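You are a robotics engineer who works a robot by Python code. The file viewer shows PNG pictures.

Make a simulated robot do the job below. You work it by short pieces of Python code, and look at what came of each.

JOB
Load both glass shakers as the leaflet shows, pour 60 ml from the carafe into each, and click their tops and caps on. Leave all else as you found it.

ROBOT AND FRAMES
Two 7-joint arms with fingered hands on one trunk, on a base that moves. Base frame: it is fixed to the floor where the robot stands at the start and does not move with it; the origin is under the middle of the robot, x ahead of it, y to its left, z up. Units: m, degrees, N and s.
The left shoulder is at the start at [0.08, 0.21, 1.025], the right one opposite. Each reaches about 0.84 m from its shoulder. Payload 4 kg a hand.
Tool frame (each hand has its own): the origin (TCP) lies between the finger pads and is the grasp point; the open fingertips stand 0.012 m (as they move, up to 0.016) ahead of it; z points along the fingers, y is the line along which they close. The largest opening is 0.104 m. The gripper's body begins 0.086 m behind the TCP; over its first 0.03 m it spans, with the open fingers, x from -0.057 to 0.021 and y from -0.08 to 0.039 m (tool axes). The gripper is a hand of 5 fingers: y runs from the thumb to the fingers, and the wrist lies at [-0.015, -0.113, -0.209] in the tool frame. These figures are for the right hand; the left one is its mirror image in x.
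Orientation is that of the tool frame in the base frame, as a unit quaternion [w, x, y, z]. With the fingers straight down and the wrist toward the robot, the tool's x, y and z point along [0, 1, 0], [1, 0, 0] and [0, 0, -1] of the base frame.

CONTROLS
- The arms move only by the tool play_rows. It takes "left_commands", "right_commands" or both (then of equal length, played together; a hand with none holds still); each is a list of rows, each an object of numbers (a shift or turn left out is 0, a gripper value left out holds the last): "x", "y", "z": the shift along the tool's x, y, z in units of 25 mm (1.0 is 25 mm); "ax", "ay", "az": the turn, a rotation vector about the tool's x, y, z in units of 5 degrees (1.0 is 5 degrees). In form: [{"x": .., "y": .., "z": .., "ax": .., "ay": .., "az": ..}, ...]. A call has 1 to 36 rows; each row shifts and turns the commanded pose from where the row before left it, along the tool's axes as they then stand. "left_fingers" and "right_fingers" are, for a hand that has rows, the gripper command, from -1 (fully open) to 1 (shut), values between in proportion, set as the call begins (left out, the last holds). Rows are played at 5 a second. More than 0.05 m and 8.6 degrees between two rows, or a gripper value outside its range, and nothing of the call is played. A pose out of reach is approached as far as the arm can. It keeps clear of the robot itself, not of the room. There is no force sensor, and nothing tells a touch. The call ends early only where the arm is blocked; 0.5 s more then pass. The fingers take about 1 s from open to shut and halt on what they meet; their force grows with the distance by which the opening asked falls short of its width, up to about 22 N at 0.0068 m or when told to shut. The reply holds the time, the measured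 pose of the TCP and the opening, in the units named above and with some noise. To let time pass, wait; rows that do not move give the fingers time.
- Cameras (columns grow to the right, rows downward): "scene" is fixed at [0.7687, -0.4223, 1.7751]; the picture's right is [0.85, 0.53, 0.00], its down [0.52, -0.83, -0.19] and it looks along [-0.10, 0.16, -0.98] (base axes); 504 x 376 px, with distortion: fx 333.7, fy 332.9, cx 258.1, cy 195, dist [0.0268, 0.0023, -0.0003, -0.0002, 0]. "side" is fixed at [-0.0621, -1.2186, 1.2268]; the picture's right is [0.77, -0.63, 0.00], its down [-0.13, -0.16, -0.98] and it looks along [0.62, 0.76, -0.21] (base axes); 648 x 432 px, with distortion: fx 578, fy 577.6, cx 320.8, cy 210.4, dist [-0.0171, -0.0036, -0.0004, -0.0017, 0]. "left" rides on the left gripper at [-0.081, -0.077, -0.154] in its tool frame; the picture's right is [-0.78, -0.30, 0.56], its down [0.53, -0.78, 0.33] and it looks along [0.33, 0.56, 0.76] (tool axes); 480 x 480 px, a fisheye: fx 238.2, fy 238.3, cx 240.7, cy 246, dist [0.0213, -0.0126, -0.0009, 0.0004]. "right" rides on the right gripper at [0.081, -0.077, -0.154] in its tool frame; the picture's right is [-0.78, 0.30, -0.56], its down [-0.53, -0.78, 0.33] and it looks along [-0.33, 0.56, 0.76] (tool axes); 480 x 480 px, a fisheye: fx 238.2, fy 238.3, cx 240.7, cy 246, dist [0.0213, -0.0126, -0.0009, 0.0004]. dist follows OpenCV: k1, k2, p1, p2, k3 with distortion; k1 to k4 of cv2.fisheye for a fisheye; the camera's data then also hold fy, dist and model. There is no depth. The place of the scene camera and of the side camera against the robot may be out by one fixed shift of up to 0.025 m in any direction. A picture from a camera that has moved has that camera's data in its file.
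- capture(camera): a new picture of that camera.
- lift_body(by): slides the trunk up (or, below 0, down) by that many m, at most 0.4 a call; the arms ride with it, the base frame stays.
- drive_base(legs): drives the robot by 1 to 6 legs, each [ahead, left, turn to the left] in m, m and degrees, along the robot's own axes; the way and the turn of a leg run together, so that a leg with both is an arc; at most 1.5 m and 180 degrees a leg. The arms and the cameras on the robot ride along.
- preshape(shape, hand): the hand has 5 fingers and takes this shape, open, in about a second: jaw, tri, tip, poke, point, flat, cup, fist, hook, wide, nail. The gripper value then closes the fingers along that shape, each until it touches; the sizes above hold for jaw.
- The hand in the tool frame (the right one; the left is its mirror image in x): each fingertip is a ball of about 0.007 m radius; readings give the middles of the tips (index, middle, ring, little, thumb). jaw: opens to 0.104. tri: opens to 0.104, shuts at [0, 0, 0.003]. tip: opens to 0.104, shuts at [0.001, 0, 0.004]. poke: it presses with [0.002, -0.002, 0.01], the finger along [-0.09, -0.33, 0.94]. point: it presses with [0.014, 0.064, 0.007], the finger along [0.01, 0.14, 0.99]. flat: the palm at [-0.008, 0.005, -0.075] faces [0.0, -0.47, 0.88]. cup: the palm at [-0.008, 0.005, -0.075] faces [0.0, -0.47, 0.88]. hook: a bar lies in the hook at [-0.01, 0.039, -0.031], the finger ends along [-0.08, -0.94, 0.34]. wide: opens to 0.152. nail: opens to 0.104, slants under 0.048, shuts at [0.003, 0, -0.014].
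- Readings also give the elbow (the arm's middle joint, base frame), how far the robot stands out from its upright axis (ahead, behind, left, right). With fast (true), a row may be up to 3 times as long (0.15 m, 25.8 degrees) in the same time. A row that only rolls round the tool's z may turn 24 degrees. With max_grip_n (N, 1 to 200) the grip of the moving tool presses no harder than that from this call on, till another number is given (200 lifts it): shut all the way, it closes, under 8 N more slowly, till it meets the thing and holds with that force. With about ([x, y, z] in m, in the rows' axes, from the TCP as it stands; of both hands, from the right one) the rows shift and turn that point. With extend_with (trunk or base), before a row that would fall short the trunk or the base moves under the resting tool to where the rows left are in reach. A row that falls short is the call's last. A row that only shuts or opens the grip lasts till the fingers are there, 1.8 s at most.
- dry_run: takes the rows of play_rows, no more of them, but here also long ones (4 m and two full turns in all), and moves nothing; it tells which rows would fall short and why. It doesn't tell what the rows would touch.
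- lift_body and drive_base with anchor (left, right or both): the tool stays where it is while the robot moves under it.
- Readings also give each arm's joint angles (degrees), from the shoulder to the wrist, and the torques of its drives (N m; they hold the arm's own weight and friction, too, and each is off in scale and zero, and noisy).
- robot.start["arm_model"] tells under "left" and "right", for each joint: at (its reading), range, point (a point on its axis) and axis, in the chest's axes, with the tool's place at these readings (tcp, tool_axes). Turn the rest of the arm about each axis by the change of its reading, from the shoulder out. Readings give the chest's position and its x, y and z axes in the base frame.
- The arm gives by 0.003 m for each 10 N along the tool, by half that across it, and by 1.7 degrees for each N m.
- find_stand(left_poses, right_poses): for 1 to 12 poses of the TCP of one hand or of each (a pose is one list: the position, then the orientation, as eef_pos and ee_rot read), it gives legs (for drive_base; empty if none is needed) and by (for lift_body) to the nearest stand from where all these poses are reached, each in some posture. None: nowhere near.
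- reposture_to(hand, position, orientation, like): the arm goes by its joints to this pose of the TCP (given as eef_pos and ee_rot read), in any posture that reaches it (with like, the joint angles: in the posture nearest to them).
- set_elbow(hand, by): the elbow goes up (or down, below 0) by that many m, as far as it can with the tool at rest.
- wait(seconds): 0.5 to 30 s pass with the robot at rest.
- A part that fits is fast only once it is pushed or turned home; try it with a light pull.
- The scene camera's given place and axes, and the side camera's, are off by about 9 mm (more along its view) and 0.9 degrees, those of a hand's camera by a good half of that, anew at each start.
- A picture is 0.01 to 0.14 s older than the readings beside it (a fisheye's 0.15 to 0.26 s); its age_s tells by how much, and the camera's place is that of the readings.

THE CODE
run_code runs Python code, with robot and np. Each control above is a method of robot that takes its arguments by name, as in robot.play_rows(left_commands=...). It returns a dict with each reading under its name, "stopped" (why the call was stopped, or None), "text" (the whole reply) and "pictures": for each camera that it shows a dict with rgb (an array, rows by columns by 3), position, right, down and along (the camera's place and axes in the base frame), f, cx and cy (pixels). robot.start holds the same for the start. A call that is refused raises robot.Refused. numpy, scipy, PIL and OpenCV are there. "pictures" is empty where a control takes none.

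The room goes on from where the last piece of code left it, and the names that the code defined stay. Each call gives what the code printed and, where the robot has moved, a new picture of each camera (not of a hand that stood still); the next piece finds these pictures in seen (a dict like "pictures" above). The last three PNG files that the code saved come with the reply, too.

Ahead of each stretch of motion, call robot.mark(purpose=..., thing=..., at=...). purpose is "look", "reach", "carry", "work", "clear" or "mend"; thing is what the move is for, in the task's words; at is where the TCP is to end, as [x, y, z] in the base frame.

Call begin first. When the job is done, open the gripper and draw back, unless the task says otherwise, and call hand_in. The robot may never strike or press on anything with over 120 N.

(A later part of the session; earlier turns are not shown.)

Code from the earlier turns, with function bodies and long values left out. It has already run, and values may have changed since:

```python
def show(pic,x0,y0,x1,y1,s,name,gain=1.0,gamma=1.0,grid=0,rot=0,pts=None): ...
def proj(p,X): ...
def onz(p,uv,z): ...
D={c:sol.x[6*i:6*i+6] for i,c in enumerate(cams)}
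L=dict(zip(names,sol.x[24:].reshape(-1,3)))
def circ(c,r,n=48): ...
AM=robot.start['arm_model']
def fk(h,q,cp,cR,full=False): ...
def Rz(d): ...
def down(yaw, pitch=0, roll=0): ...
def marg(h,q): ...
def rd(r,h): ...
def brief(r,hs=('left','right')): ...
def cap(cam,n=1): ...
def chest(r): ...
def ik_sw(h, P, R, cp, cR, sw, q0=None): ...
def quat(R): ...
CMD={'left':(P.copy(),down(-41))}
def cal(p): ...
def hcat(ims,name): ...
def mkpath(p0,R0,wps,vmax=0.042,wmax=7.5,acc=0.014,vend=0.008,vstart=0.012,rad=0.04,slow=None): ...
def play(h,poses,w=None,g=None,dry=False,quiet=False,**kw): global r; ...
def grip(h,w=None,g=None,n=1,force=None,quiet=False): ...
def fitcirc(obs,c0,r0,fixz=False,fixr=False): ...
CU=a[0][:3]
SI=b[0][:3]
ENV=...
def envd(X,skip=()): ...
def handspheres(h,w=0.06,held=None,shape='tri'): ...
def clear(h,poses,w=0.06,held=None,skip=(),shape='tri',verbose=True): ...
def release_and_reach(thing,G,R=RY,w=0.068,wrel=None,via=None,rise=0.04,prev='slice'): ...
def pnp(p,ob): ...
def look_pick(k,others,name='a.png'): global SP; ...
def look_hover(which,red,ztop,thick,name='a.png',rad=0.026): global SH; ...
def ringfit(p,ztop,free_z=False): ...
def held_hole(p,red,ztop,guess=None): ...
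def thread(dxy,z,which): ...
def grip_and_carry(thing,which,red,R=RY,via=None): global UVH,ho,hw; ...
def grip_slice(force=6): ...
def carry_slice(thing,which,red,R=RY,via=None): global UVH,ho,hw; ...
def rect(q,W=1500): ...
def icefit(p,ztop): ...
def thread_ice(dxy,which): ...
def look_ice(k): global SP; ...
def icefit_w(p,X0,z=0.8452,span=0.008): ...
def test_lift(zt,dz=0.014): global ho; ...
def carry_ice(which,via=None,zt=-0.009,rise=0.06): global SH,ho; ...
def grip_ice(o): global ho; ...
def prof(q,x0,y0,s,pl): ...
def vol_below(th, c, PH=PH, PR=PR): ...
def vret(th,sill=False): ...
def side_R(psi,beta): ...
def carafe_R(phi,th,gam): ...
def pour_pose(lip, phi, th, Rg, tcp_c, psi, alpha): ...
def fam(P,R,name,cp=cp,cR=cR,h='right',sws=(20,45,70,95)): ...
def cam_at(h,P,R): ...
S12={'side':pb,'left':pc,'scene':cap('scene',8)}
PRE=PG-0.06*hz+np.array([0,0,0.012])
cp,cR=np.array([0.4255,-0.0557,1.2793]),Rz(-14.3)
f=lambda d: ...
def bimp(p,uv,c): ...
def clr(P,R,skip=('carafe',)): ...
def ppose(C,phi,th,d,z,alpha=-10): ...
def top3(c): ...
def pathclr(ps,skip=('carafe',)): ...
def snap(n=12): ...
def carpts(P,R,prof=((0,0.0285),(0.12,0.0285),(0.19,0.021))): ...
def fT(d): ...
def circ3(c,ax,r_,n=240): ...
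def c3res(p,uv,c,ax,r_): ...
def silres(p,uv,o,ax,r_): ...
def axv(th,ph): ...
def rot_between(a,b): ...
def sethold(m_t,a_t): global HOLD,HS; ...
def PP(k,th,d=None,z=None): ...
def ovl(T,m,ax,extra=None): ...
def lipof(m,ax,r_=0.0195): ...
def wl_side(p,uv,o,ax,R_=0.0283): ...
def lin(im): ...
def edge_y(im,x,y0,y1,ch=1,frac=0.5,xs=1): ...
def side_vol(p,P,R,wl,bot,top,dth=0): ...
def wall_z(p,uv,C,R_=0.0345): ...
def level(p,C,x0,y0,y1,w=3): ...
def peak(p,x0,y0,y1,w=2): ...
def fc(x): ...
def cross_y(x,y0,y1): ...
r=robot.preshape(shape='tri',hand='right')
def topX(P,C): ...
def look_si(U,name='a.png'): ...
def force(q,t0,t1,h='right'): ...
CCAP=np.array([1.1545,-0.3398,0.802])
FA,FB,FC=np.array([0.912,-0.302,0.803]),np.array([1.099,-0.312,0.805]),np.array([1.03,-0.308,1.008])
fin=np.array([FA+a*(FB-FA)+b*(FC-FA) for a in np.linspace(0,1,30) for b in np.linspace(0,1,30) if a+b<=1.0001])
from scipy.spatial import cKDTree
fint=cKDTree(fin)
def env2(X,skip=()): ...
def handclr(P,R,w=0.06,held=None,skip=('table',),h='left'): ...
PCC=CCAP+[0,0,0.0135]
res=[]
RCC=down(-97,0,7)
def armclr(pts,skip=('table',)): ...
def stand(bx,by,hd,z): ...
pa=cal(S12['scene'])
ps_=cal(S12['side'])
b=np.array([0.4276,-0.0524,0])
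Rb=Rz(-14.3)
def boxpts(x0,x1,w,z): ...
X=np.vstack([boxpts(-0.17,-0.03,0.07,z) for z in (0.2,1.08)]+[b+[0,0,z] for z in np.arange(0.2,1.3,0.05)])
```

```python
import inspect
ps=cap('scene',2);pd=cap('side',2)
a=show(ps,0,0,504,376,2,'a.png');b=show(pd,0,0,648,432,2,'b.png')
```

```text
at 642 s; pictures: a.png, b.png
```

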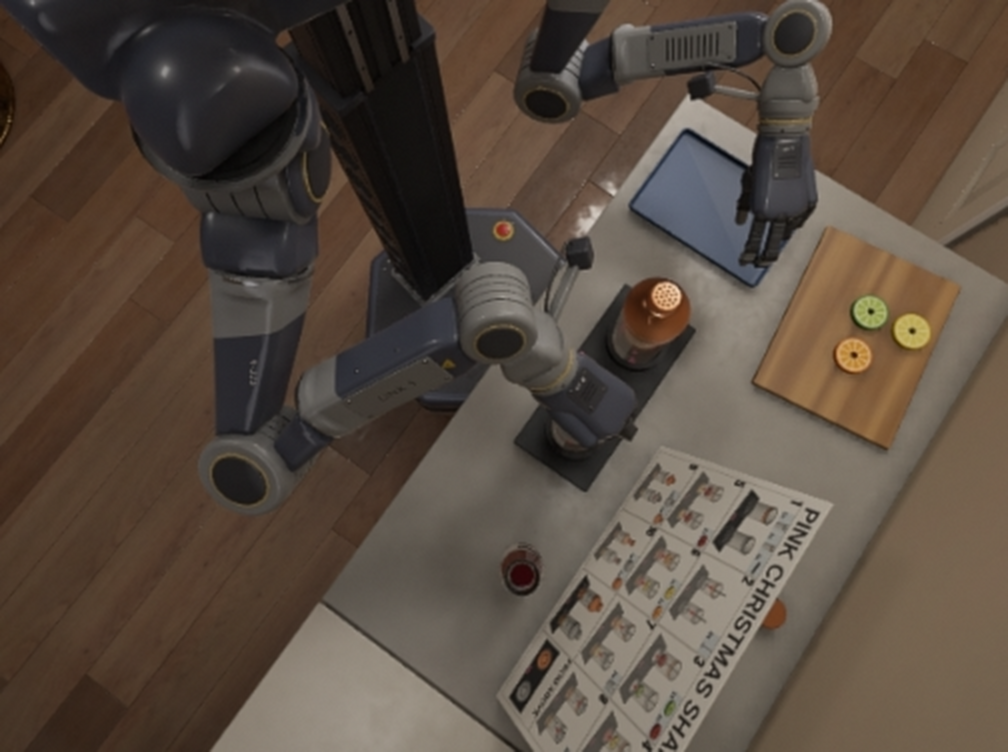

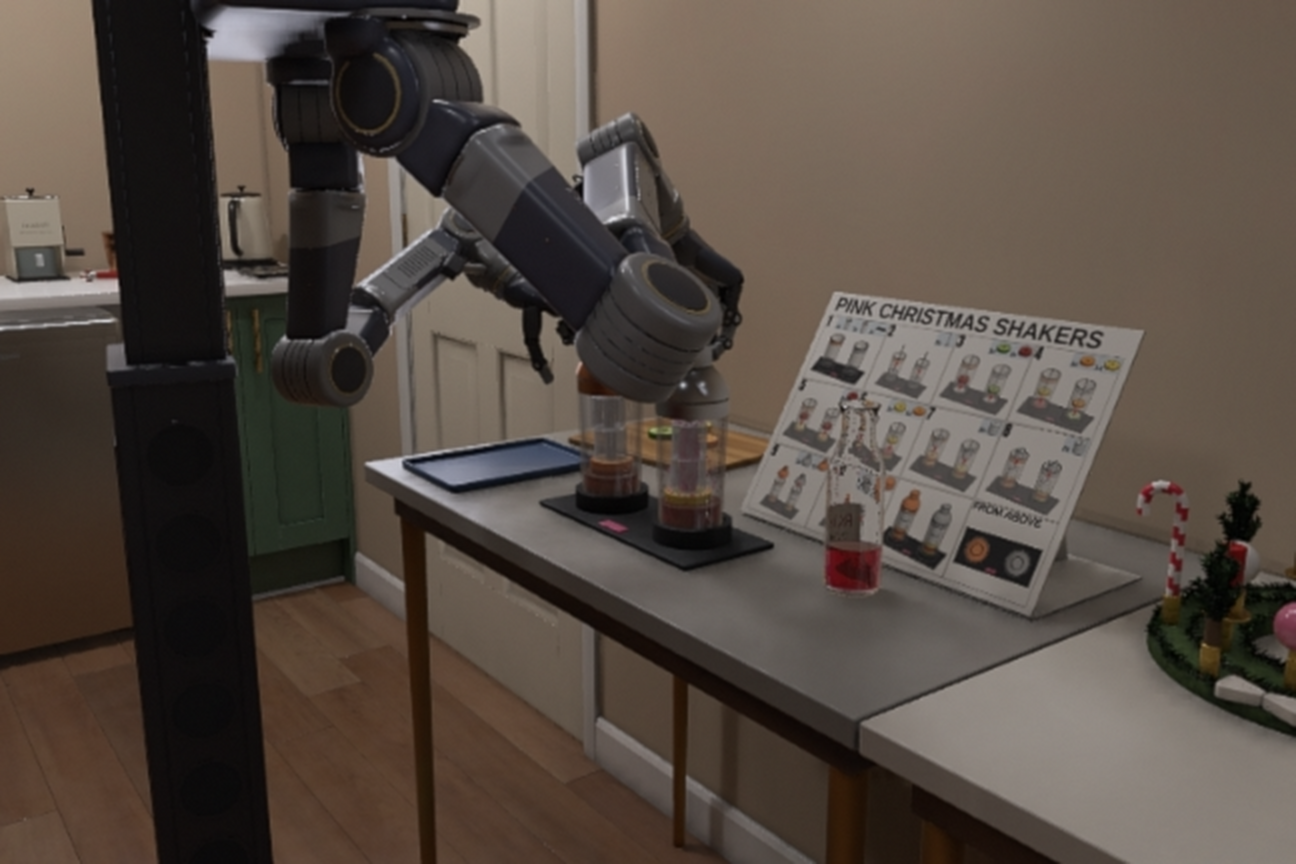

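```python
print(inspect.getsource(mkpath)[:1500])
print(AM['left']['range'])
rr=pd['r'];print(rr.keys())
B0=np.array([0.4276,-0.0524,-14.3])
def ride(P,R,Ba,Bb):
    Rr=Rz(Bb[2]-Ba[2]);return np.r_[Bb[:2],0]+Rr@(np.array(P)-np.r_[Ba[:2],0]),Rr@R
B1=np.array([0.52,-0.10,-45.])
cp1,cR1=stand(*B1,1.283)
print(PCC,RCC)
for P in [PCC,PCC+[0,0,0.04],PCC+[0,0.1,0.06],PCC+[-0.005,0.2,0.08],PCC+[-0.01,0.3,0.12]]:
    fam(P,RCC,str(np.round(P,3)),cp1,cR1,'left',(20,45,70,95))
    print('   ',sorted(handclr(P,RCC,0.062).items(),key=lambda t:t[1][0])[:3])
```

```text
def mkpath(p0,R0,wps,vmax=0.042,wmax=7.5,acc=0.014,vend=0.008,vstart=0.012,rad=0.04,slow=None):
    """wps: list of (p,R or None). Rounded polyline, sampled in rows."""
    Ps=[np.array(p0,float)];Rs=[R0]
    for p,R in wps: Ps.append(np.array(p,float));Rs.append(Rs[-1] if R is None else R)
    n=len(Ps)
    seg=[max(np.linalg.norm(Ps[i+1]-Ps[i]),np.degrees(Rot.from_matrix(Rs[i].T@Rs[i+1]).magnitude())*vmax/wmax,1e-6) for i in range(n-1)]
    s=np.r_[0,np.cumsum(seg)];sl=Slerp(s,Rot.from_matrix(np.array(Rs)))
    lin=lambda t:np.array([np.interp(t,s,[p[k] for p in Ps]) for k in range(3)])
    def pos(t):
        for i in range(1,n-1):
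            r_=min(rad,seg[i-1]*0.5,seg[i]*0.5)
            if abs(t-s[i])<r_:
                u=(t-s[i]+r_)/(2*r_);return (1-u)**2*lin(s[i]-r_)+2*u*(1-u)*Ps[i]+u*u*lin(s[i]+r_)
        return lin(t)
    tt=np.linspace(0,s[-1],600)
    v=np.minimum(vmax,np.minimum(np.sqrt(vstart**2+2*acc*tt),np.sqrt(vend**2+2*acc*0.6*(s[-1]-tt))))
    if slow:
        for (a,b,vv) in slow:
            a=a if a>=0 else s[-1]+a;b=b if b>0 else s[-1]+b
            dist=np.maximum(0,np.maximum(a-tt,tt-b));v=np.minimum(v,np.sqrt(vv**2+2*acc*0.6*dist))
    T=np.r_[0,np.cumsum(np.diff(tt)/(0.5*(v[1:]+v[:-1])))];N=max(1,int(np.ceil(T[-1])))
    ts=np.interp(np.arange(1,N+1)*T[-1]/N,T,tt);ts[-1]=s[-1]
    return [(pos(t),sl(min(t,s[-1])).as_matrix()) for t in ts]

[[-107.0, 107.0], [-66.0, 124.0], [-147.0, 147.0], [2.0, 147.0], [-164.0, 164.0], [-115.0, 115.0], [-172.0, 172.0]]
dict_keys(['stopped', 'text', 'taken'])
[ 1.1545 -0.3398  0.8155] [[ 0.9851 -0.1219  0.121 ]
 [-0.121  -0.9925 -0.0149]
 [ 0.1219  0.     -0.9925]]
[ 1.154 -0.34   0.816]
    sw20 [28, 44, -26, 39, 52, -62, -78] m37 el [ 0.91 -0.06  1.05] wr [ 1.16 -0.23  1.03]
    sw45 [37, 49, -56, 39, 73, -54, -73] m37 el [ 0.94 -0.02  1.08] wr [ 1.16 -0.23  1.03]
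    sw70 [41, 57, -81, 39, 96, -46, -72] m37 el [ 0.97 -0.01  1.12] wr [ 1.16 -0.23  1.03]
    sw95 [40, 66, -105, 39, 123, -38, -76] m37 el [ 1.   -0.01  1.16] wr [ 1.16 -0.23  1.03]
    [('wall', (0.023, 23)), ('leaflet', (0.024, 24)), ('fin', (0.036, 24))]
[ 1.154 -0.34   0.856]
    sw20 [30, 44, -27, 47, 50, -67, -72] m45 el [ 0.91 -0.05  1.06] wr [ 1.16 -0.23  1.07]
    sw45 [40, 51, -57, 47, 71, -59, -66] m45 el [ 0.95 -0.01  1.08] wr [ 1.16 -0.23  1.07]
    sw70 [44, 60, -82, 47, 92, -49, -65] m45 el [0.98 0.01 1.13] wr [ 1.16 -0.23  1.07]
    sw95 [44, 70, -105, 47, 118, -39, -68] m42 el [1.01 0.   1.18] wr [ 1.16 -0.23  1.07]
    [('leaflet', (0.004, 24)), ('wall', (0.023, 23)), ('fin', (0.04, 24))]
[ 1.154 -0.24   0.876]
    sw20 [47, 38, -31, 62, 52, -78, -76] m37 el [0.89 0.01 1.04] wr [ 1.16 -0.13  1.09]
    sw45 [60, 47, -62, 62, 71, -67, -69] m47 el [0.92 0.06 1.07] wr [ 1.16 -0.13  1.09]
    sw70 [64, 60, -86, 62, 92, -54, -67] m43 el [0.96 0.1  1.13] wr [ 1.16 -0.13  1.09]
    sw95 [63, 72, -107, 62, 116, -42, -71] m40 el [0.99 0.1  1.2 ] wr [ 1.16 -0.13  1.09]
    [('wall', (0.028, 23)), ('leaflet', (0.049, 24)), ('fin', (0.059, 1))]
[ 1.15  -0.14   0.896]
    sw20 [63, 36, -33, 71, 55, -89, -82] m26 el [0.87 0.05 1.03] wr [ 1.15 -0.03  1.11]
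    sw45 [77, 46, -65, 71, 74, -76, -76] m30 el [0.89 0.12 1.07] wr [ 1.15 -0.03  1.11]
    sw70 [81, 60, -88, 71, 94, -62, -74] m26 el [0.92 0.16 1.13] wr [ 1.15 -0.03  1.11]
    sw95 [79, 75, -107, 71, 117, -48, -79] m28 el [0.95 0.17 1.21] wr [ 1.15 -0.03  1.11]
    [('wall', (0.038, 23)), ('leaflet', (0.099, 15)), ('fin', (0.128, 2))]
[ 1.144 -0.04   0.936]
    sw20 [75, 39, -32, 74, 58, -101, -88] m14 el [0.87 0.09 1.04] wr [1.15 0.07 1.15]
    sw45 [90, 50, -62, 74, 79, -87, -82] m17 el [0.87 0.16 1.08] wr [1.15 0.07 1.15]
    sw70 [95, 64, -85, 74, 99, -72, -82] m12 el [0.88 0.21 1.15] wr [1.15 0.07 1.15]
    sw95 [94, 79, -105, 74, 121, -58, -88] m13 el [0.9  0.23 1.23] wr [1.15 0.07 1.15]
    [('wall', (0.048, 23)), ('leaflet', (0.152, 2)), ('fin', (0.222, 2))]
at 642 s; pictures: none, as the robot has not moved
```

```python
def armpts(cp_,cR_,P,R,sw,h='left'):
    sg=1 if h=='left' else -1
    S=cp_+cR_@np.array(AM[h]['point'][1]);W=np.array(P)+R@np.array([0.015*sg,-0.113,-0.209])
    u=W-S;d=np.linalg.norm(u);u/=d
    if d>0.595: return None
    dn=np.array([0,0,-1.]);dn-=u*(dn@u);dn/=np.linalg.norm(dn);out=np.cross(u,dn)*sg
    E=S+u*d/2+np.sqrt(max(0.302**2-d*d/4,0))*(np.cos(np.radians(sw))*dn+np.sin(np.radians(sw))*out)
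    return [None,S,None,E,None,W],d
for bx in (0.50,0.52,0.55):
  for by in (-0.05,-0.08,-0.11):
    for hd in (-45,-55,-65):
        c_,R_=stand(bx,by,hd,1.283);s=''
        for sw in (20,45,70):
            o=armpts(c_,R_,PCC,RCC,sw)
            if o is None: s+=' --';continue
            a=armclr(o[0]);s+=' | sw%d leaf %.3f cu %.3f'%(sw,a['leaflet'],min(a['cu'],a['cudome'],a['cuneck']))
        print(bx,by,hd,'d %.3f'%(o[1] if o else 9),s)
print(robot.start['text'][:100])
```

```text
0.5 -0.05 -45 d 0.589  | sw20 leaf 0.009 cu 0.050 | sw45 leaf 0.014 cu 0.077 | sw70 leaf 0.018 cu 0.106
0.5 -0.05 -55 d 0.563  | sw20 leaf 0.011 cu 0.026 | sw45 leaf 0.021 cu 0.071 | sw70 leaf 0.025 cu 0.118
0.5 -0.05 -65 d 0.543  | sw20 leaf 0.010 cu 0.007 | sw45 leaf 0.021 cu 0.060 | sw70 leaf 0.026 cu 0.116
0.5 -0.08 -45 d 0.576  | sw20 leaf 0.008 cu 0.033 | sw45 leaf 0.016 cu 0.070 | sw70 leaf 0.020 cu 0.107
0.5 -0.08 -55 d 0.551  | sw20 leaf 0.009 cu 0.011 | sw45 leaf 0.020 cu 0.061 | sw70 leaf 0.025 cu 0.114
0.5 -0.08 -65 d 0.533  | sw20 leaf 0.006 cu -0.007 | sw45 leaf 0.019 cu 0.048 | sw70 leaf 0.025 cu 0.109
0.5 -0.11 -45 d 0.564  | sw20 leaf 0.007 cu 0.017 | sw45 leaf 0.016 cu 0.059 | sw70 leaf 0.021 cu 0.105
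0.5 -0.11 -55 d 0.541  | sw20 leaf 0.006 cu -0.003 | sw45 leaf 0.018 cu 0.050 | sw70 leaf 0.024 cu 0.107
0.5 -0.11 -65 d 0.524  | sw20 leaf 0.002 cu -0.019 | sw45 leaf 0.015 cu 0.036 | sw70 leaf 0.023 cu 0.100
0.52 -0.05 -45 d 0.573  | sw20 leaf 0.015 cu 0.045 | sw45 leaf 0.022 cu 0.085 | sw70 leaf 0.026 cu 0.125
0.52 -0.05 -55 d 0.547  | sw20 leaf 0.016 cu 0.025 | sw45 leaf 0.026 cu 0.079 | sw70 leaf 0.030 cu 0.133
0.52 -0.05 -65 d 0.527  | sw20 leaf 0.013 cu 0.008 | sw45 leaf 0.026 cu 0.069 | sw70 leaf 0.030 cu 0.130
0.52 -0.08 -45 d 0.560  | sw20 leaf 0.013 cu 0.029 | sw45 leaf 0.023 cu 0.076 | sw70 leaf 0.027 cu 0.124
0.52 -0.08 -55 d 0.535  | sw20 leaf 0.013 cu 0.011 | sw45 leaf 0.025 cu 0.069 | sw70 leaf 0.029 cu 0.127
0.52 -0.08 -65 d 0.516  | sw20 leaf 0.010 cu -0.007 | sw45 leaf 0.023 cu 0.056 | sw70 leaf 0.029 cu 0.121
0.52 -0.11 -45 d 0.548  | sw20 leaf 0.011 cu 0.014 | sw45 leaf 0.022 cu 0.066 | sw70 leaf 0.026 cu 0.119
0.52 -0.11 -55 d 0.524  | sw20 leaf 0.010 cu -0.003 | sw45 leaf 0.023 cu 0.057 | sw70 leaf 0.028 cu 0.120
0.52 -0.11 -65 d 0.508  | sw20 leaf 0.006 cu -0.020 | sw45 leaf 0.020 cu 0.043 | sw70 leaf 0.027 cu 0.111
0.55 -0.05 -45 d 0.551  | sw20 leaf 0.022 cu 0.046 | sw45 leaf 0.030 cu 0.099 | sw70 leaf 0.034 cu 0.150
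0.55 -0.05 -55 d 0.524  | sw20 leaf 0.022 cu 0.032 | sw45 leaf 0.031 cu 0.096 | sw70 leaf 0.036 cu 0.153
0.55 -0.05 -65 d 0.503  | sw20 leaf 0.019 cu 0.015 | sw45 leaf 0.031 cu 0.085 | sw70 leaf 0.036 cu 0.144
0.55 -0.08 -45 d 0.537  | sw20 leaf 0.020 cu 0.031 | sw45 leaf 0.029 cu 0.090 | sw70 leaf 0.034 cu 0.147
0.55 -0.08 -55 d 0.512  | sw20 leaf 0.018 cu 0.017 | sw45 leaf 0.030 cu 0.084 | sw70 leaf 0.035 cu 0.143
0.55 -0.08 -65 d 0.493  | sw20 leaf 0.015 cu 0.000 | sw45 leaf 0.028 cu 0.071 | sw70 leaf 0.034 cu 0.134
0.55 -0.11 -45 d 0.524  | sw20 leaf 0.017 cu 0.017 | sw45 leaf 0.028 cu 0.080 | sw70 leaf 0.033 cu 0.140
0.55 -0.11 -55 d 0.500  | sw20 leaf 0.015 cu 0.002 | sw45 leaf 0.028 cu 0.071 | sw70 leaf 0.034 cu 0.134
0.55 -0.11 -65 d 0.483  | sw20 leaf 0.010 cu -0.015 | sw45 leaf 0.026 cu 0.056 | sw70 leaf 0.032 cu 0.125
clock: 0.0
left_eef_pos: [0.425, -0.0571, 1.0737]
left_ee_rot: [-0.001, 0.707, 0.707, 0.0]
left_grip
at 642 s; pictures: none, as the robot has not moved
```

```python
import linecache
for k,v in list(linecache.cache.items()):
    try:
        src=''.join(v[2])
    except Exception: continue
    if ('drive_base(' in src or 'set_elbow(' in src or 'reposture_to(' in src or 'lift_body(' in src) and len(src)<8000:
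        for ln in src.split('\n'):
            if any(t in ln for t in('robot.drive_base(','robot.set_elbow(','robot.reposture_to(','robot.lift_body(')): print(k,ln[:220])
pS=cal(ps)
for z in (0.2,0.3):
    for uv in [(185,130),(183,160),(235,105),(259,106),(280,130),(210,203),(228,205)]:
        X=onz(pS,uv,z);Xr=Rz(14.3)@(X-np.r_[B0[:2],0]);print(z,uv,np.round(Xr,3),round(np.hypot(*Xr[:2]),3))
print(r['text'][-900:])
```

```text
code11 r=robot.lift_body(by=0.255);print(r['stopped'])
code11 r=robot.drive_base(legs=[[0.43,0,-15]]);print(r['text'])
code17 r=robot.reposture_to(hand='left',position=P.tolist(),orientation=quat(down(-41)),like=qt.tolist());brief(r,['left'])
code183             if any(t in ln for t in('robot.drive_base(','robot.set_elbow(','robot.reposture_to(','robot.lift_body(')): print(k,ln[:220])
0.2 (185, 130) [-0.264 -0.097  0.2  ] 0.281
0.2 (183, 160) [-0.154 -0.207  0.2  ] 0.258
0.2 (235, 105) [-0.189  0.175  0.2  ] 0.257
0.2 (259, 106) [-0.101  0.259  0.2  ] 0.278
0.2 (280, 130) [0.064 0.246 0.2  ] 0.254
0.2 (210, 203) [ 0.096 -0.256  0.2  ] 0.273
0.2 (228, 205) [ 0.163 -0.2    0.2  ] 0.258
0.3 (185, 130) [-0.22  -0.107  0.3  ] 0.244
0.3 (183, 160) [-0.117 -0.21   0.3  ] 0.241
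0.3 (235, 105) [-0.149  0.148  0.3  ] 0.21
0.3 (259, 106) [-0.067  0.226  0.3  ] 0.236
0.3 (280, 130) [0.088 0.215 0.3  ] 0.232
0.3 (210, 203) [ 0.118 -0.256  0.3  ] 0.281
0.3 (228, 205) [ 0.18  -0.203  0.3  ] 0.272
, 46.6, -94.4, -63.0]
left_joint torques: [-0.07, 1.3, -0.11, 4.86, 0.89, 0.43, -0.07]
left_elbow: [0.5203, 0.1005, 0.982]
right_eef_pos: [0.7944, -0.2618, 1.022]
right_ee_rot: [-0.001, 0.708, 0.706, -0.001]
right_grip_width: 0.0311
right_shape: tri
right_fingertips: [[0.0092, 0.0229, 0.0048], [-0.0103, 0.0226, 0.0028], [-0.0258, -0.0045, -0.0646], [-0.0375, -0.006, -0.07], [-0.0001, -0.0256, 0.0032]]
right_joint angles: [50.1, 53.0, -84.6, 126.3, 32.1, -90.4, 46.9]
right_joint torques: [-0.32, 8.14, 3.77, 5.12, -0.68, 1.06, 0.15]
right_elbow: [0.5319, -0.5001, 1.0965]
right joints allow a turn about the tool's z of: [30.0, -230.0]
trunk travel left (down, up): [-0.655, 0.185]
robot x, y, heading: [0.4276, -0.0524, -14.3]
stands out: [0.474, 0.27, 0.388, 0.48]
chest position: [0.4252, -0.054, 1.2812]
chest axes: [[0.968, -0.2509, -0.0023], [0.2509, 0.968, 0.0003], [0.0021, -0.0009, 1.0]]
at 642 s; pictures: none, as the robot has not moved
```

```python
P0,R0=CMD['right']
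PR=np.array([0.70,-0.45,1.10])
wps=[(P0+[0,0,0.048],None),(PR,down(-10))]
poses=mkpath(P0,R0,wps,rad=0.03)
clear('right',poses[2:],w=0.062)
ok=play('right',poses,dry=True)
if ok:
    robot.mark(purpose='clear',thing='silver cap',at=PR.tolist())
    grip('right',w=0.062)
    play('right',poses)
    brief(r)
```

```text
clearance [('sineck', (0.01, 0, 0)), ('sidome', (0.035, 0, 0)), ('si', (0.045, 0, 0)), ('carafe', (0.108, 3, 4))]
9 rows: every row is in reach
t 646.5 1 rows; stopped None pos [ 0.7954 -0.2608  1.0238] err mm [ 0.1  1.  -0.2] deg [ 0.   0.  -0.2] w 0.0619 elbow [0.5345, -0.5033, 1.0966] q [49.9, 53.2, -84.2, 126.3, 32.3, -90.6, 46.9] chest [0.4264, -0.0544, 1.2798]
t 649.9 9 rows; stopped None pos [ 0.7004 -0.4483  1.0983] err mm [ 0.4  1.7 -1.7] deg [0.1 0.2 0.3] w 0.0615 elbow [0.3756, -0.5121, 1.1063] q [88.8, 55.8, -60.6, 130.0, 63.7, -97.3, 16.3] chest [0.4245, -0.0543, 1.2812]
t 649.9 stopped None base [0.4276, -0.0524, -14.3] chest [0.4245, -0.0543, 1.2812]
left [0.8529, 0.0521, 0.95] [0.124, 0.946, 0.296, 0.04] w 0.0509 tri 
  q [72.4, -5.2, -38.5, 118.0, 46.5, -94.3, -63.1] elbow [0.5203, 0.1044, 0.9851] 
  tq [-0.04, 1.83, -0.38, 4.83, 0.96, 0.45, -0.01] 
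  tips [[-0.0091, 0.0329, 0.0042], [0.0093, 0.0326, 0.004], [0.024, -0.0067, -0.0543], [0.0367, -0.0073, -0.0623], [0.0, -0.0332, 0.0025]]
right [0.7004, -0.4483, 1.0983] [-0.002, 0.764, 0.645, -0.001] w 0.0615 tri 
  q [88.8, 55.8, -60.6, 130.0, 63.7, -97.3, 16.3] elbow [0.3756, -0.5121, 1.1063] 
  tq [0.75, 7.84, 2.68, 1.57, -0.07, 1.07, 0.12] 
  tips [[0.0081, 0.0374, 0.0038], [-0.0094, 0.0389, 0.0043], [-0.0248, -0.0072, -0.0549], [-0.0354, -0.0085, -0.0617], [0.0001, -0.039, 0.0028]]
at 650 s; pictures: scene, right, side
```

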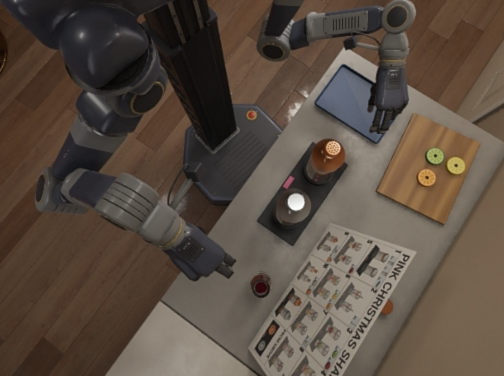

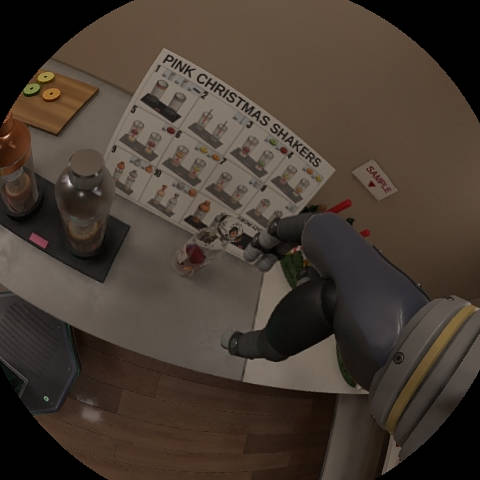

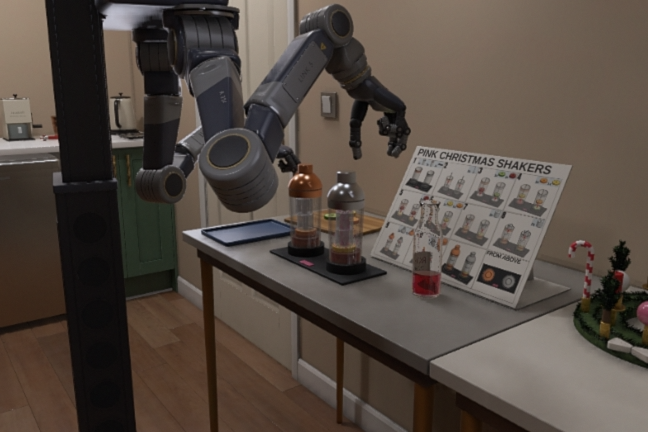

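```python
pd=cal(cap('side',8));pr_=cal(cap('right',6))
pts=[proj(pd,x) for c,z,rr_ in ((SI,1.031,0.0212),(SI,1.008,0.0212),(CU,1.0265,0.0175),(CU,1.0065,0.0175)) for x in circ(np.r_[c[:2],z],rr_,24)]
a=show(pd,275,150,380,235,8,None,gain=1.3,pts=pts);b=show(pd,275,150,380,235,8,None,gain=1.3);hcat([a,b],'a.png')
show(pr_,0,100,140,280,5,'b.png',gain=1.4)
cp,cR=chest(r)
B1=np.array([0.55,-0.06,-45.]);cp1,cR1=stand(*B1,1.281)
PRE=np.array([1.125,-0.09,0.95])
Pa,Ra=ride(PRE,RCC,B1,B0);print(Pa,Ra)
fam(Pa,Ra,'ready',cp,cR,'left',(30,45,60,75))
fam(PCC,RCC,'grasp',cp1,cR1,'left',(30,45,60,75))
```

```text
Traceback (most recent call last):
  File "code185", line 4, in <module>
    a=show(pd,275,150,380,235,8,None,gain=1.3,pts=pts);b=show(pd,275,150,380,235,8,None,gain=1.3);hcat([a,b],'a.png')
  File "code2", line 26, in show
    for (u,v) in pts:
        ^^^^^
ValueError: not enough values to unpack (expected 2, got 1)
at 660 s; pictures: none, as the robot has not moved
```

```python
pts=np.vstack([proj(pd,circ(np.r_[c[:2],z],rr_,24)) for c,z,rr_ in ((SI,1.031,0.0212),(SI,1.008,0.0212),(CU,1.0265,0.0175),(CU,1.0065,0.0175))])
a=show(pd,275,150,380,235,8,None,gain=1.3,pts=pts);b=show(pd,275,150,380,235,8,None,gain=1.3);hcat([a,b],'a.png')
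show(pr_,0,100,140,280,5,'b.png',gain=1.4)
cp,cR=chest(r)
B1=np.array([0.55,-0.06,-45.]);cp1,cR1=stand(*B1,1.281)
PRE=np.array([1.125,-0.09,0.95])
Pa,Ra=ride(PRE,RCC,B1,B0);print(Pa,Ra)
fam(Pa,Ra,'ready',cp,cR,'left',(30,45,60,75))
fam(PCC,RCC,'grasp',cp1,cR1,'left',(30,45,60,75))
```

```text
[0.9373 0.2154 0.95  ] [[ 0.9088  0.4019  0.1116]
 [ 0.399  -0.9157  0.049 ]
 [ 0.1219  0.     -0.9925]]
ready
    sw30 [80, 37, -53, 90, 64, -92, -68] m23 el [0.61 0.29 1.03] wr [0.88 0.31 1.16]
    sw45 [88, 46, -69, 90, 74, -82, -65] m19 el [0.6  0.34 1.07] wr [0.88 0.31 1.16]
    sw60 [91, 56, -82, 90, 85, -72, -63] m16 el [0.59 0.38 1.11] wr [0.88 0.31 1.16]
    sw75 [92, 67, -93, 90, 95, -61, -63] m15 el [0.6  0.41 1.16] wr [0.88 0.31 1.16]
grasp
    sw30 [28, 44, -39, 42, 58, -56, -68] m40 el [ 0.95 -0.02  1.06] wr [ 1.16 -0.23  1.03]
    sw45 [33, 48, -57, 42, 70, -51, -65] m40 el [0.97 0.   1.07] wr [ 1.16 -0.23  1.03]
    sw60 [36, 53, -73, 42, 83, -46, -63] m40 el [0.99 0.01 1.1 ] wr [ 1.16 -0.23  1.03]
    sw75 [37, 59, -87, 42, 97, -41, -63] m40 el [1.01 0.02 1.12] wr [ 1.16 -0.23  1.03]
at 660 s; pictures: a.png, b.png
```

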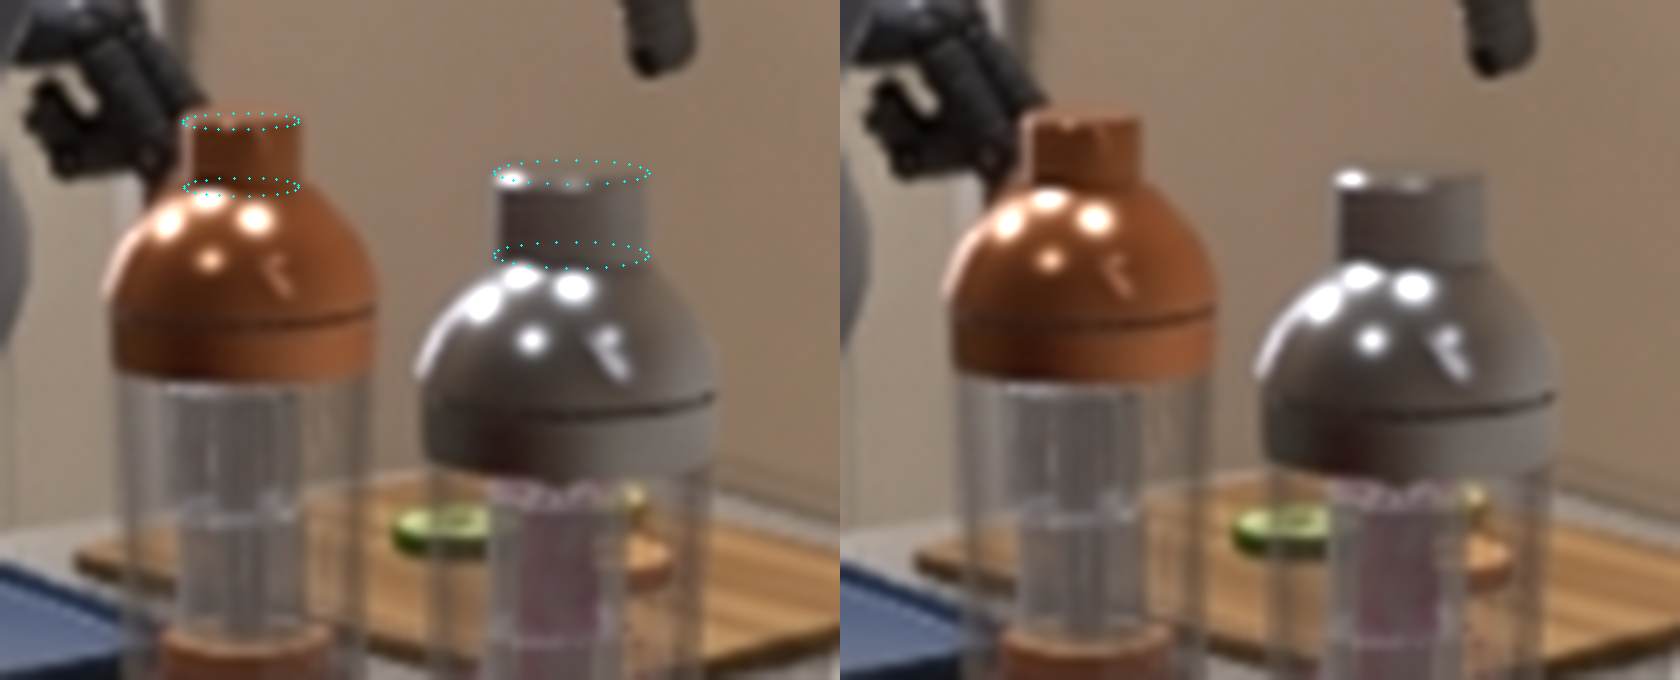

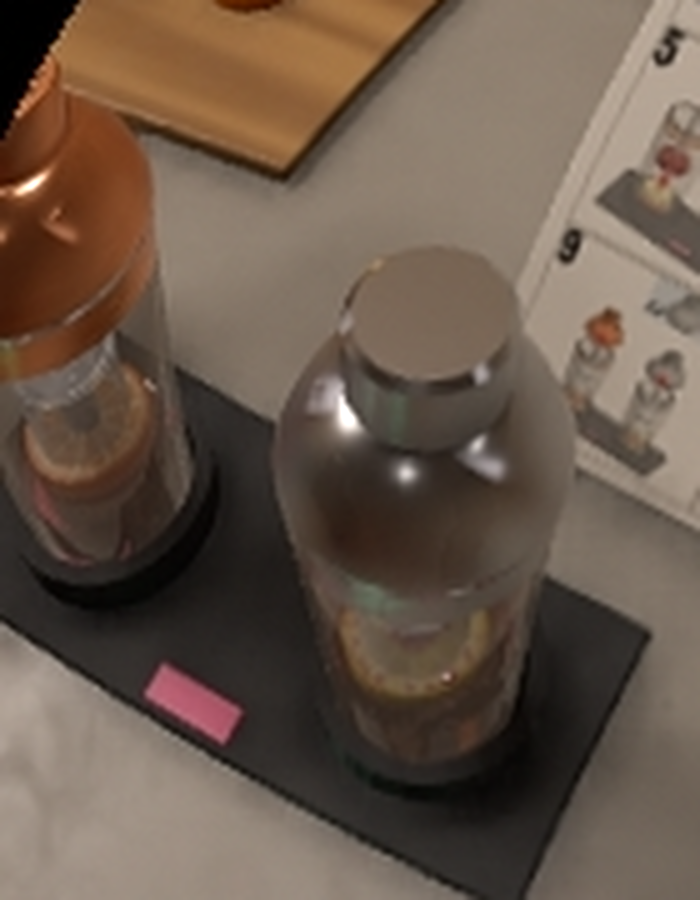

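```python
q0=np.array(r['left_joint angles']);qa=ik_sw('left',Pa,Ra,cp,cR,60)[0]
for t in np.linspace(0,1,6):
    p_,R_,pts_,_=fk('left',q0+(qa-q0)*t,cp,cR,True)
    print(round(t,1),np.round(p_,3),min(handclr(p_,R_,0.05,skip=()).items(),key=lambda t:t[1][0]),min(armclr(pts_).items(),key=lambda t:t[1]))
def legto(Ba,Bb):
    th=Bb[2]-Ba[2];d=Rz(-(Ba[2]+th/2))@np.r_[Bb[:2]-Ba[:2],0];k=np.sinc(np.radians(th/2)/np.pi)
    return [round(float(d[0]/k),4),round(float(d[1]/k),4),round(float(th),2)]
def along(Ba,leg,t):
    th=leg[2]*t;d=Rz(Ba[2]+th/2)@np.r_[leg[0]*t,leg[1]*t,0]*np.sinc(np.radians(th/2)/np.pi)
    return np.r_[Ba[:2]+d[:2],Ba[2]+th]
leg=legto(B0,B1);print(leg)
qr=np.array(r['right_joint angles'])
for t in np.linspace(0,1,6):
    Bt=along(B0,leg,t);c_,R_c=stand(*Bt,1.281);s=str(np.round(Bt,3))
    for h,q in(('left',qa),('right',qr)):
        p_,R_,pts_,_=fk(h,q,c_,R_c,True)
        s+=' | %s %s %s'%(np.round(p_,3),min(handclr(p_,R_,0.06,skip=(),h=h).items(),key=lambda t:t[1][0]),min(armclr(pts_).items(),key=lambda t:t[1]))
    print(s)
```

```text
0.0 [0.85  0.055 0.951] ('cu', (0.084, 2)) ('cu', 0.218)
0.2 [0.891 0.066 0.967] ('cu', (0.11, 2)) ('cu', 0.234)
0.4 [0.917 0.083 0.975] ('cu', (0.135, 2)) ('cu', 0.261)
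0.6 [0.933 0.111 0.972] ('table', (0.152, 8)) ('cu', 0.294)
0.8 [0.939 0.154 0.961] ('table', (0.145, 8)) ('cu', 0.331)
1.0 [0.937 0.215 0.95 ] ('table', (0.136, 0)) ('wall', 0.355)
[0.1115, 0.0546, -30.7]
[  0.428  -0.052 -14.3  ] | [0.938 0.216 0.95 ] ('table', (0.136, 0)) ('cuneck', 0.355) | [ 0.702 -0.446  1.101] ('carafe', (0.118, 4)) ('sineck', 0.332)
[  0.452  -0.049 -20.44 ] | [0.988 0.163 0.95 ] ('table', (0.136, 0)) ('wall', 0.29) | [ 0.683 -0.469  1.101] ('carafe', (0.127, 0)) ('sineck', 0.347)
[  0.477  -0.048 -26.58 ] | [1.033 0.106 0.95 ] ('table', (0.136, 0)) ('wall', 0.231) | [ 0.661 -0.491  1.101] ('carafe', (0.144, 0)) ('sineck', 0.352)
[  0.502  -0.049 -32.72 ] | [1.071 0.044 0.95 ] ('wall', (0.126, 13)) ('wall', 0.178) | [ 0.638 -0.509  1.101] ('carafe', (0.166, 0)) ('sineck', 0.351)
[  0.526  -0.053 -38.86 ] | [ 1.102 -0.021  0.95 ] ('wall', (0.093, 13)) ('wall', 0.13) | [ 0.612 -0.525  1.101] ('carafe', (0.193, 0)) ('sineck', 0.35)
[  0.55  -0.06 -45.  ] | [ 1.126 -0.09   0.95 ] ('wall', (0.065, 23)) ('wall', 0.089) | [ 0.585 -0.539  1.101] ('carafe', (0.221, 0)) ('sineck', 0.349)
at 660 s; pictures: none, as the robot has not moved
```

```python
robot.mark(purpose='reach',thing='copper cap',at=PCC.tolist())
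r=robot.reposture_to(hand='left',position=Pa.tolist(),orientation=quat(Ra),like=np.round(qa,1).tolist());brief(r,['left'])
pl,Rl=rd(r,'left')
if r['stopped'] is None and np.linalg.norm(pl-Pa)<0.01 and r['left_elbow'][2]>1.05:
    r=robot.drive_base(legs=[leg]);brief(r)
    cp,cR=chest(r);CMD['left']=rd(r,'left');CMD['right']=rd(r,'right')
    print(r['text'][-420:])
```

```text
t 664.1 stopped None base [0.4276, -0.0524, -14.3] chest [0.4261, -0.053, 1.2803]
left [0.9381, 0.2163, 0.9495] [-0.013, 0.977, 0.206, 0.06] w 0.05 tri 
  q [91.3, 54.0, -78.9, 90.5, 82.5, -74.8, -62.9] elbow [0.589, 0.368, 1.1032] 
  tq [-0.25, 10.02, 4.25, 3.16, 0.51, 0.55, 0.04] 
  tips [[-0.0079, 0.0315, 0.0042], [0.0093, 0.0326, 0.004], [0.024, -0.0067, -0.0543], [0.0367, -0.0073, -0.0623], [0.0, -0.0332, 0.0025]]
t 666.4 stopped None base [0.5425, -0.0567, -44.8] chest [0.5447, -0.0606, 1.2794]
left [1.1227, -0.0869, 0.9516] [0.003, 0.997, -0.057, 0.061] w 0.05 tri 
  q [91.4, 53.9, -79.0, 90.7, 82.4, -74.8, -62.9] elbow [0.8987, 0.2184, 1.1013] 
  tq [-0.83, 8.95, 4.49, 3.08, 0.6, 0.67, -0.05] 
  tips [[-0.0079, 0.0315, 0.0042], [0.0093, 0.0326, 0.004], [0.024, -0.0067, -0.0543], [0.0367, -0.0073, -0.0623], [0.0, -0.0332, 0.0025]]
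right [0.5826, -0.5389, 1.1008] [-0.002, 0.907, 0.421, 0.0] w 0.0615 tri 
  q [88.9, 55.9, -60.3, 130.1, 64.0, -97.4, 16.4] elbow [0.2738, -0.4293, 1.1049] 
  tq [-0.55, 7.84, 2.24, 1.13, -0.21, 1.29, 0.15] 
  tips [[0.0081, 0.0374, 0.0038], [-0.0094, 0.0389, 0.0043], [-0.0248, -0.0072, -0.0549], [-0.0354, -0.0085, -0.0617], [0.0001, -0.039, 0.0028]]
gles: [88.9, 55.9, -60.3, 130.1, 64.0, -97.4, 16.4]
right_joint torques: [-0.55, 7.84, 2.24, 1.13, -0.21, 1.29, 0.15]
right_elbow: [0.2738, -0.4293, 1.1049]
trunk travel left (down, up): [-0.655, 0.185]
robot x, y, heading: [0.5425, -0.0567, -44.8]
stands out: [0.482, 0.27, 0.526, 0.526]
chest position: [0.5447, -0.0606, 1.2794]
chest axes: [[0.7082, -0.706, -0.0005], [0.706, 0.7082, -0.0001], [0.0004, -0.0002, 1.0]]
at 667 s; pictures: scene, right, left, side
```

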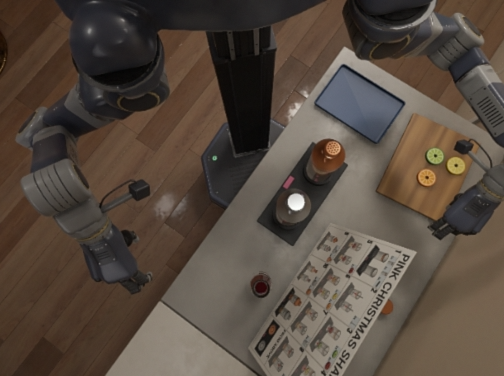

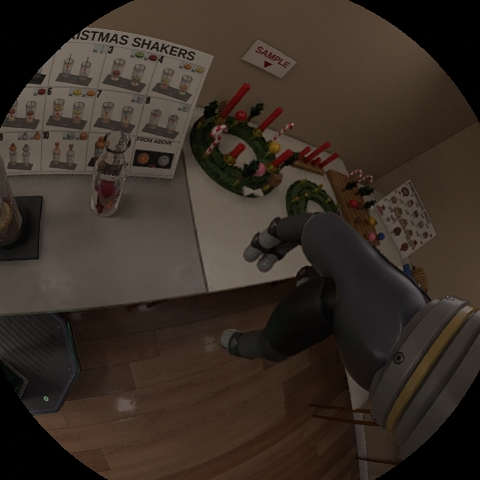

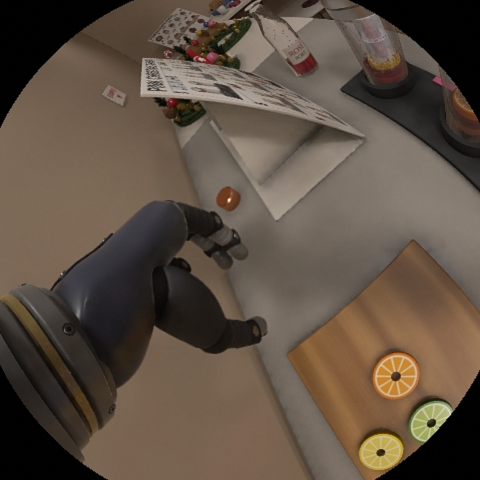

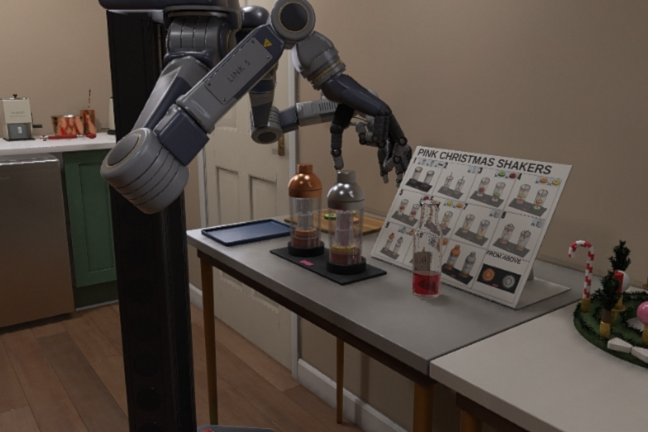

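```python
pl=cal(cap('left',10));pS=cal(cap('scene',4))
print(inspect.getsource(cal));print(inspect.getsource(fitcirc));print({k:np.round(v,4) for k,v in L.items()})
print(pl['tp'],pl['position'])
capc=np.vstack([circ(CCAP+[0,0,0.023],0.0212,24),circ(CCAP,0.0212,24)])
wall=np.array([[1.243+0.053*(y+0.1),y,0.802] for y in np.linspace(-0.6,0.15,30)])
lf=np.array([L['Lbl']+t*(L['Ltl']-L['Lbl']) for t in np.linspace(0,1,12)]+[[1.102,-0.223,0.803],[0.912,-0.31,0.803],[1.099,-0.31,0.805],[1.03,-0.31,1.008]])
sh=np.vstack([circ(np.r_[SI[:2],0.82],0.042,24),circ(np.r_[CU[:2],0.82],0.042,24)])
pts=proj(pl,np.vstack([capc,wall,lf,sh]))
show(pl,100,0,480,380,3,'a.png',gain=1.4,pts=pts,grid=20)
a=show(pl,205,175,255,225,14,None,gain=1.6,pts=pts,grid=10);b=show(pl,205,175,255,225,14,None,gain=1.6,grid=10);hcat([a,b],'b.png')
S_=handspheres('left',0.05);X=pl['tp']+np.array(r['left_fingertips'])@pl['tR'].T
show(pS,360,150,504,330,6,'c.png',gain=1.4,pts=proj(pS,np.vstack([X,capc,wall,lf])),grid=20)
```

```text
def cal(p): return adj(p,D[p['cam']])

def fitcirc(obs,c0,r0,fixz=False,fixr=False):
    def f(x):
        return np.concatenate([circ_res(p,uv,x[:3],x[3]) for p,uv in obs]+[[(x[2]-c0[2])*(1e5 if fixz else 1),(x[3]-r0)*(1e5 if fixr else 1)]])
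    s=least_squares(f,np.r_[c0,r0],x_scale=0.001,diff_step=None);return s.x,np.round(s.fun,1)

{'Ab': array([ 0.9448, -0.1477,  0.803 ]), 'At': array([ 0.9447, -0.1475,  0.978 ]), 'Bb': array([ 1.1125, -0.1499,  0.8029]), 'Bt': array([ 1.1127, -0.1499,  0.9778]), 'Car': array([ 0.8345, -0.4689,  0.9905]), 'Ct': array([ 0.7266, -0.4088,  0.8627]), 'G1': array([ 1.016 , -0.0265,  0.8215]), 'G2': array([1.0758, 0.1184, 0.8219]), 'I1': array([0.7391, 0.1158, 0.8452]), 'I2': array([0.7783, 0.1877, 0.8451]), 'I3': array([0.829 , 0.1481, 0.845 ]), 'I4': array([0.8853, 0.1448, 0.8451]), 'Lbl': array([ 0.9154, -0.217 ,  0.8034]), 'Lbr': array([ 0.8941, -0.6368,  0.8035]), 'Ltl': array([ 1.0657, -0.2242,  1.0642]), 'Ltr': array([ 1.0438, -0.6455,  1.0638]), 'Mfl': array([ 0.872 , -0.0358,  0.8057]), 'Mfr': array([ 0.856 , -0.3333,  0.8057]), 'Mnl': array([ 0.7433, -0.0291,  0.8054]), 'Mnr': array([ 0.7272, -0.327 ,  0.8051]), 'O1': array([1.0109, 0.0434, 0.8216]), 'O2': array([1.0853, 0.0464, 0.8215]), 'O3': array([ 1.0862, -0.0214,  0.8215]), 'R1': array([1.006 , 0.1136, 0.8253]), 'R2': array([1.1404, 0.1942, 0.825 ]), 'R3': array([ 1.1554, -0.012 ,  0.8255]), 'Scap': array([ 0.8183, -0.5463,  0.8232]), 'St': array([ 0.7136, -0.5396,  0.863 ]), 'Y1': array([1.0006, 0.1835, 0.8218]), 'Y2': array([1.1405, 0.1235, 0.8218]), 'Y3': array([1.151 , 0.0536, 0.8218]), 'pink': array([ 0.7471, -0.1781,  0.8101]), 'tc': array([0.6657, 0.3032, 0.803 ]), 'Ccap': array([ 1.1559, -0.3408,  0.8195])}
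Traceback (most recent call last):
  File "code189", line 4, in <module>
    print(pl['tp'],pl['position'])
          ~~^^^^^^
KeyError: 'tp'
at 677 s; pictures: none, as the robot has not moved
```

```python
tp,tR=rd(r,'left')
capc=np.vstack([circ(CCAP+[0,0,0.023],0.0212,24),circ(CCAP,0.0212,24)])
wall=np.array([[1.243+0.053*(y+0.1),y,0.802] for y in np.linspace(-0.6,0.15,30)])
lf=np.array([L['Lbl']+t*(L['Ltl']-L['Lbl']) for t in np.linspace(0,1,12)]+[[1.102,-0.223,0.803],[0.912,-0.31,0.803],[1.099,-0.31,0.805],[1.03,-0.31,1.008],L['Mfr'],L['O1'],L['Y3'],L['G2'],L['Car'],L['Ltr']])
sh=np.vstack([circ(np.r_[SI[:2],0.82],0.042,24),circ(np.r_[CU[:2],0.82],0.042,24)])
pts=proj(pl,np.vstack([capc,wall,lf,sh]))
show(pl,100,0,480,480,2.5,'a.png',gain=1.4,pts=pts,grid=20)
a=show(pl,205,175,255,225,14,None,gain=1.6,pts=pts,grid=10);b=show(pl,205,175,255,225,14,None,gain=1.6,grid=10);hcat([a,b],'b.png')
X=tp+np.array(r['left_fingertips'])@tR.T
show(pS,360,150,504,330,6,'c.png',gain=1.4,pts=proj(pS,np.vstack([X,capc,wall,lf])),grid=20)
print(pl['position'],pl['pos_sd'],D)
```

```text
[1.034  0.0007 1.0931] [0. 0. 0.] {'scene': array([ 0.0232, -0.0051, -0.0106, -0.0104, -0.0015,  0.0043]), 'side': array([ 0.0078, -0.0061,  0.0278, -0.0108, -0.0033,  0.0039]), 'left': array([-0.    ,  0.0008, -0.0023, -0.0078, -0.005 ,  0.0094]), 'right': array([-0.0042, -0.0045, -0.0067,  0.0014, -0.0048,  0.0017])}
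at 677 s; pictures: a.png, b.png, c.png
```

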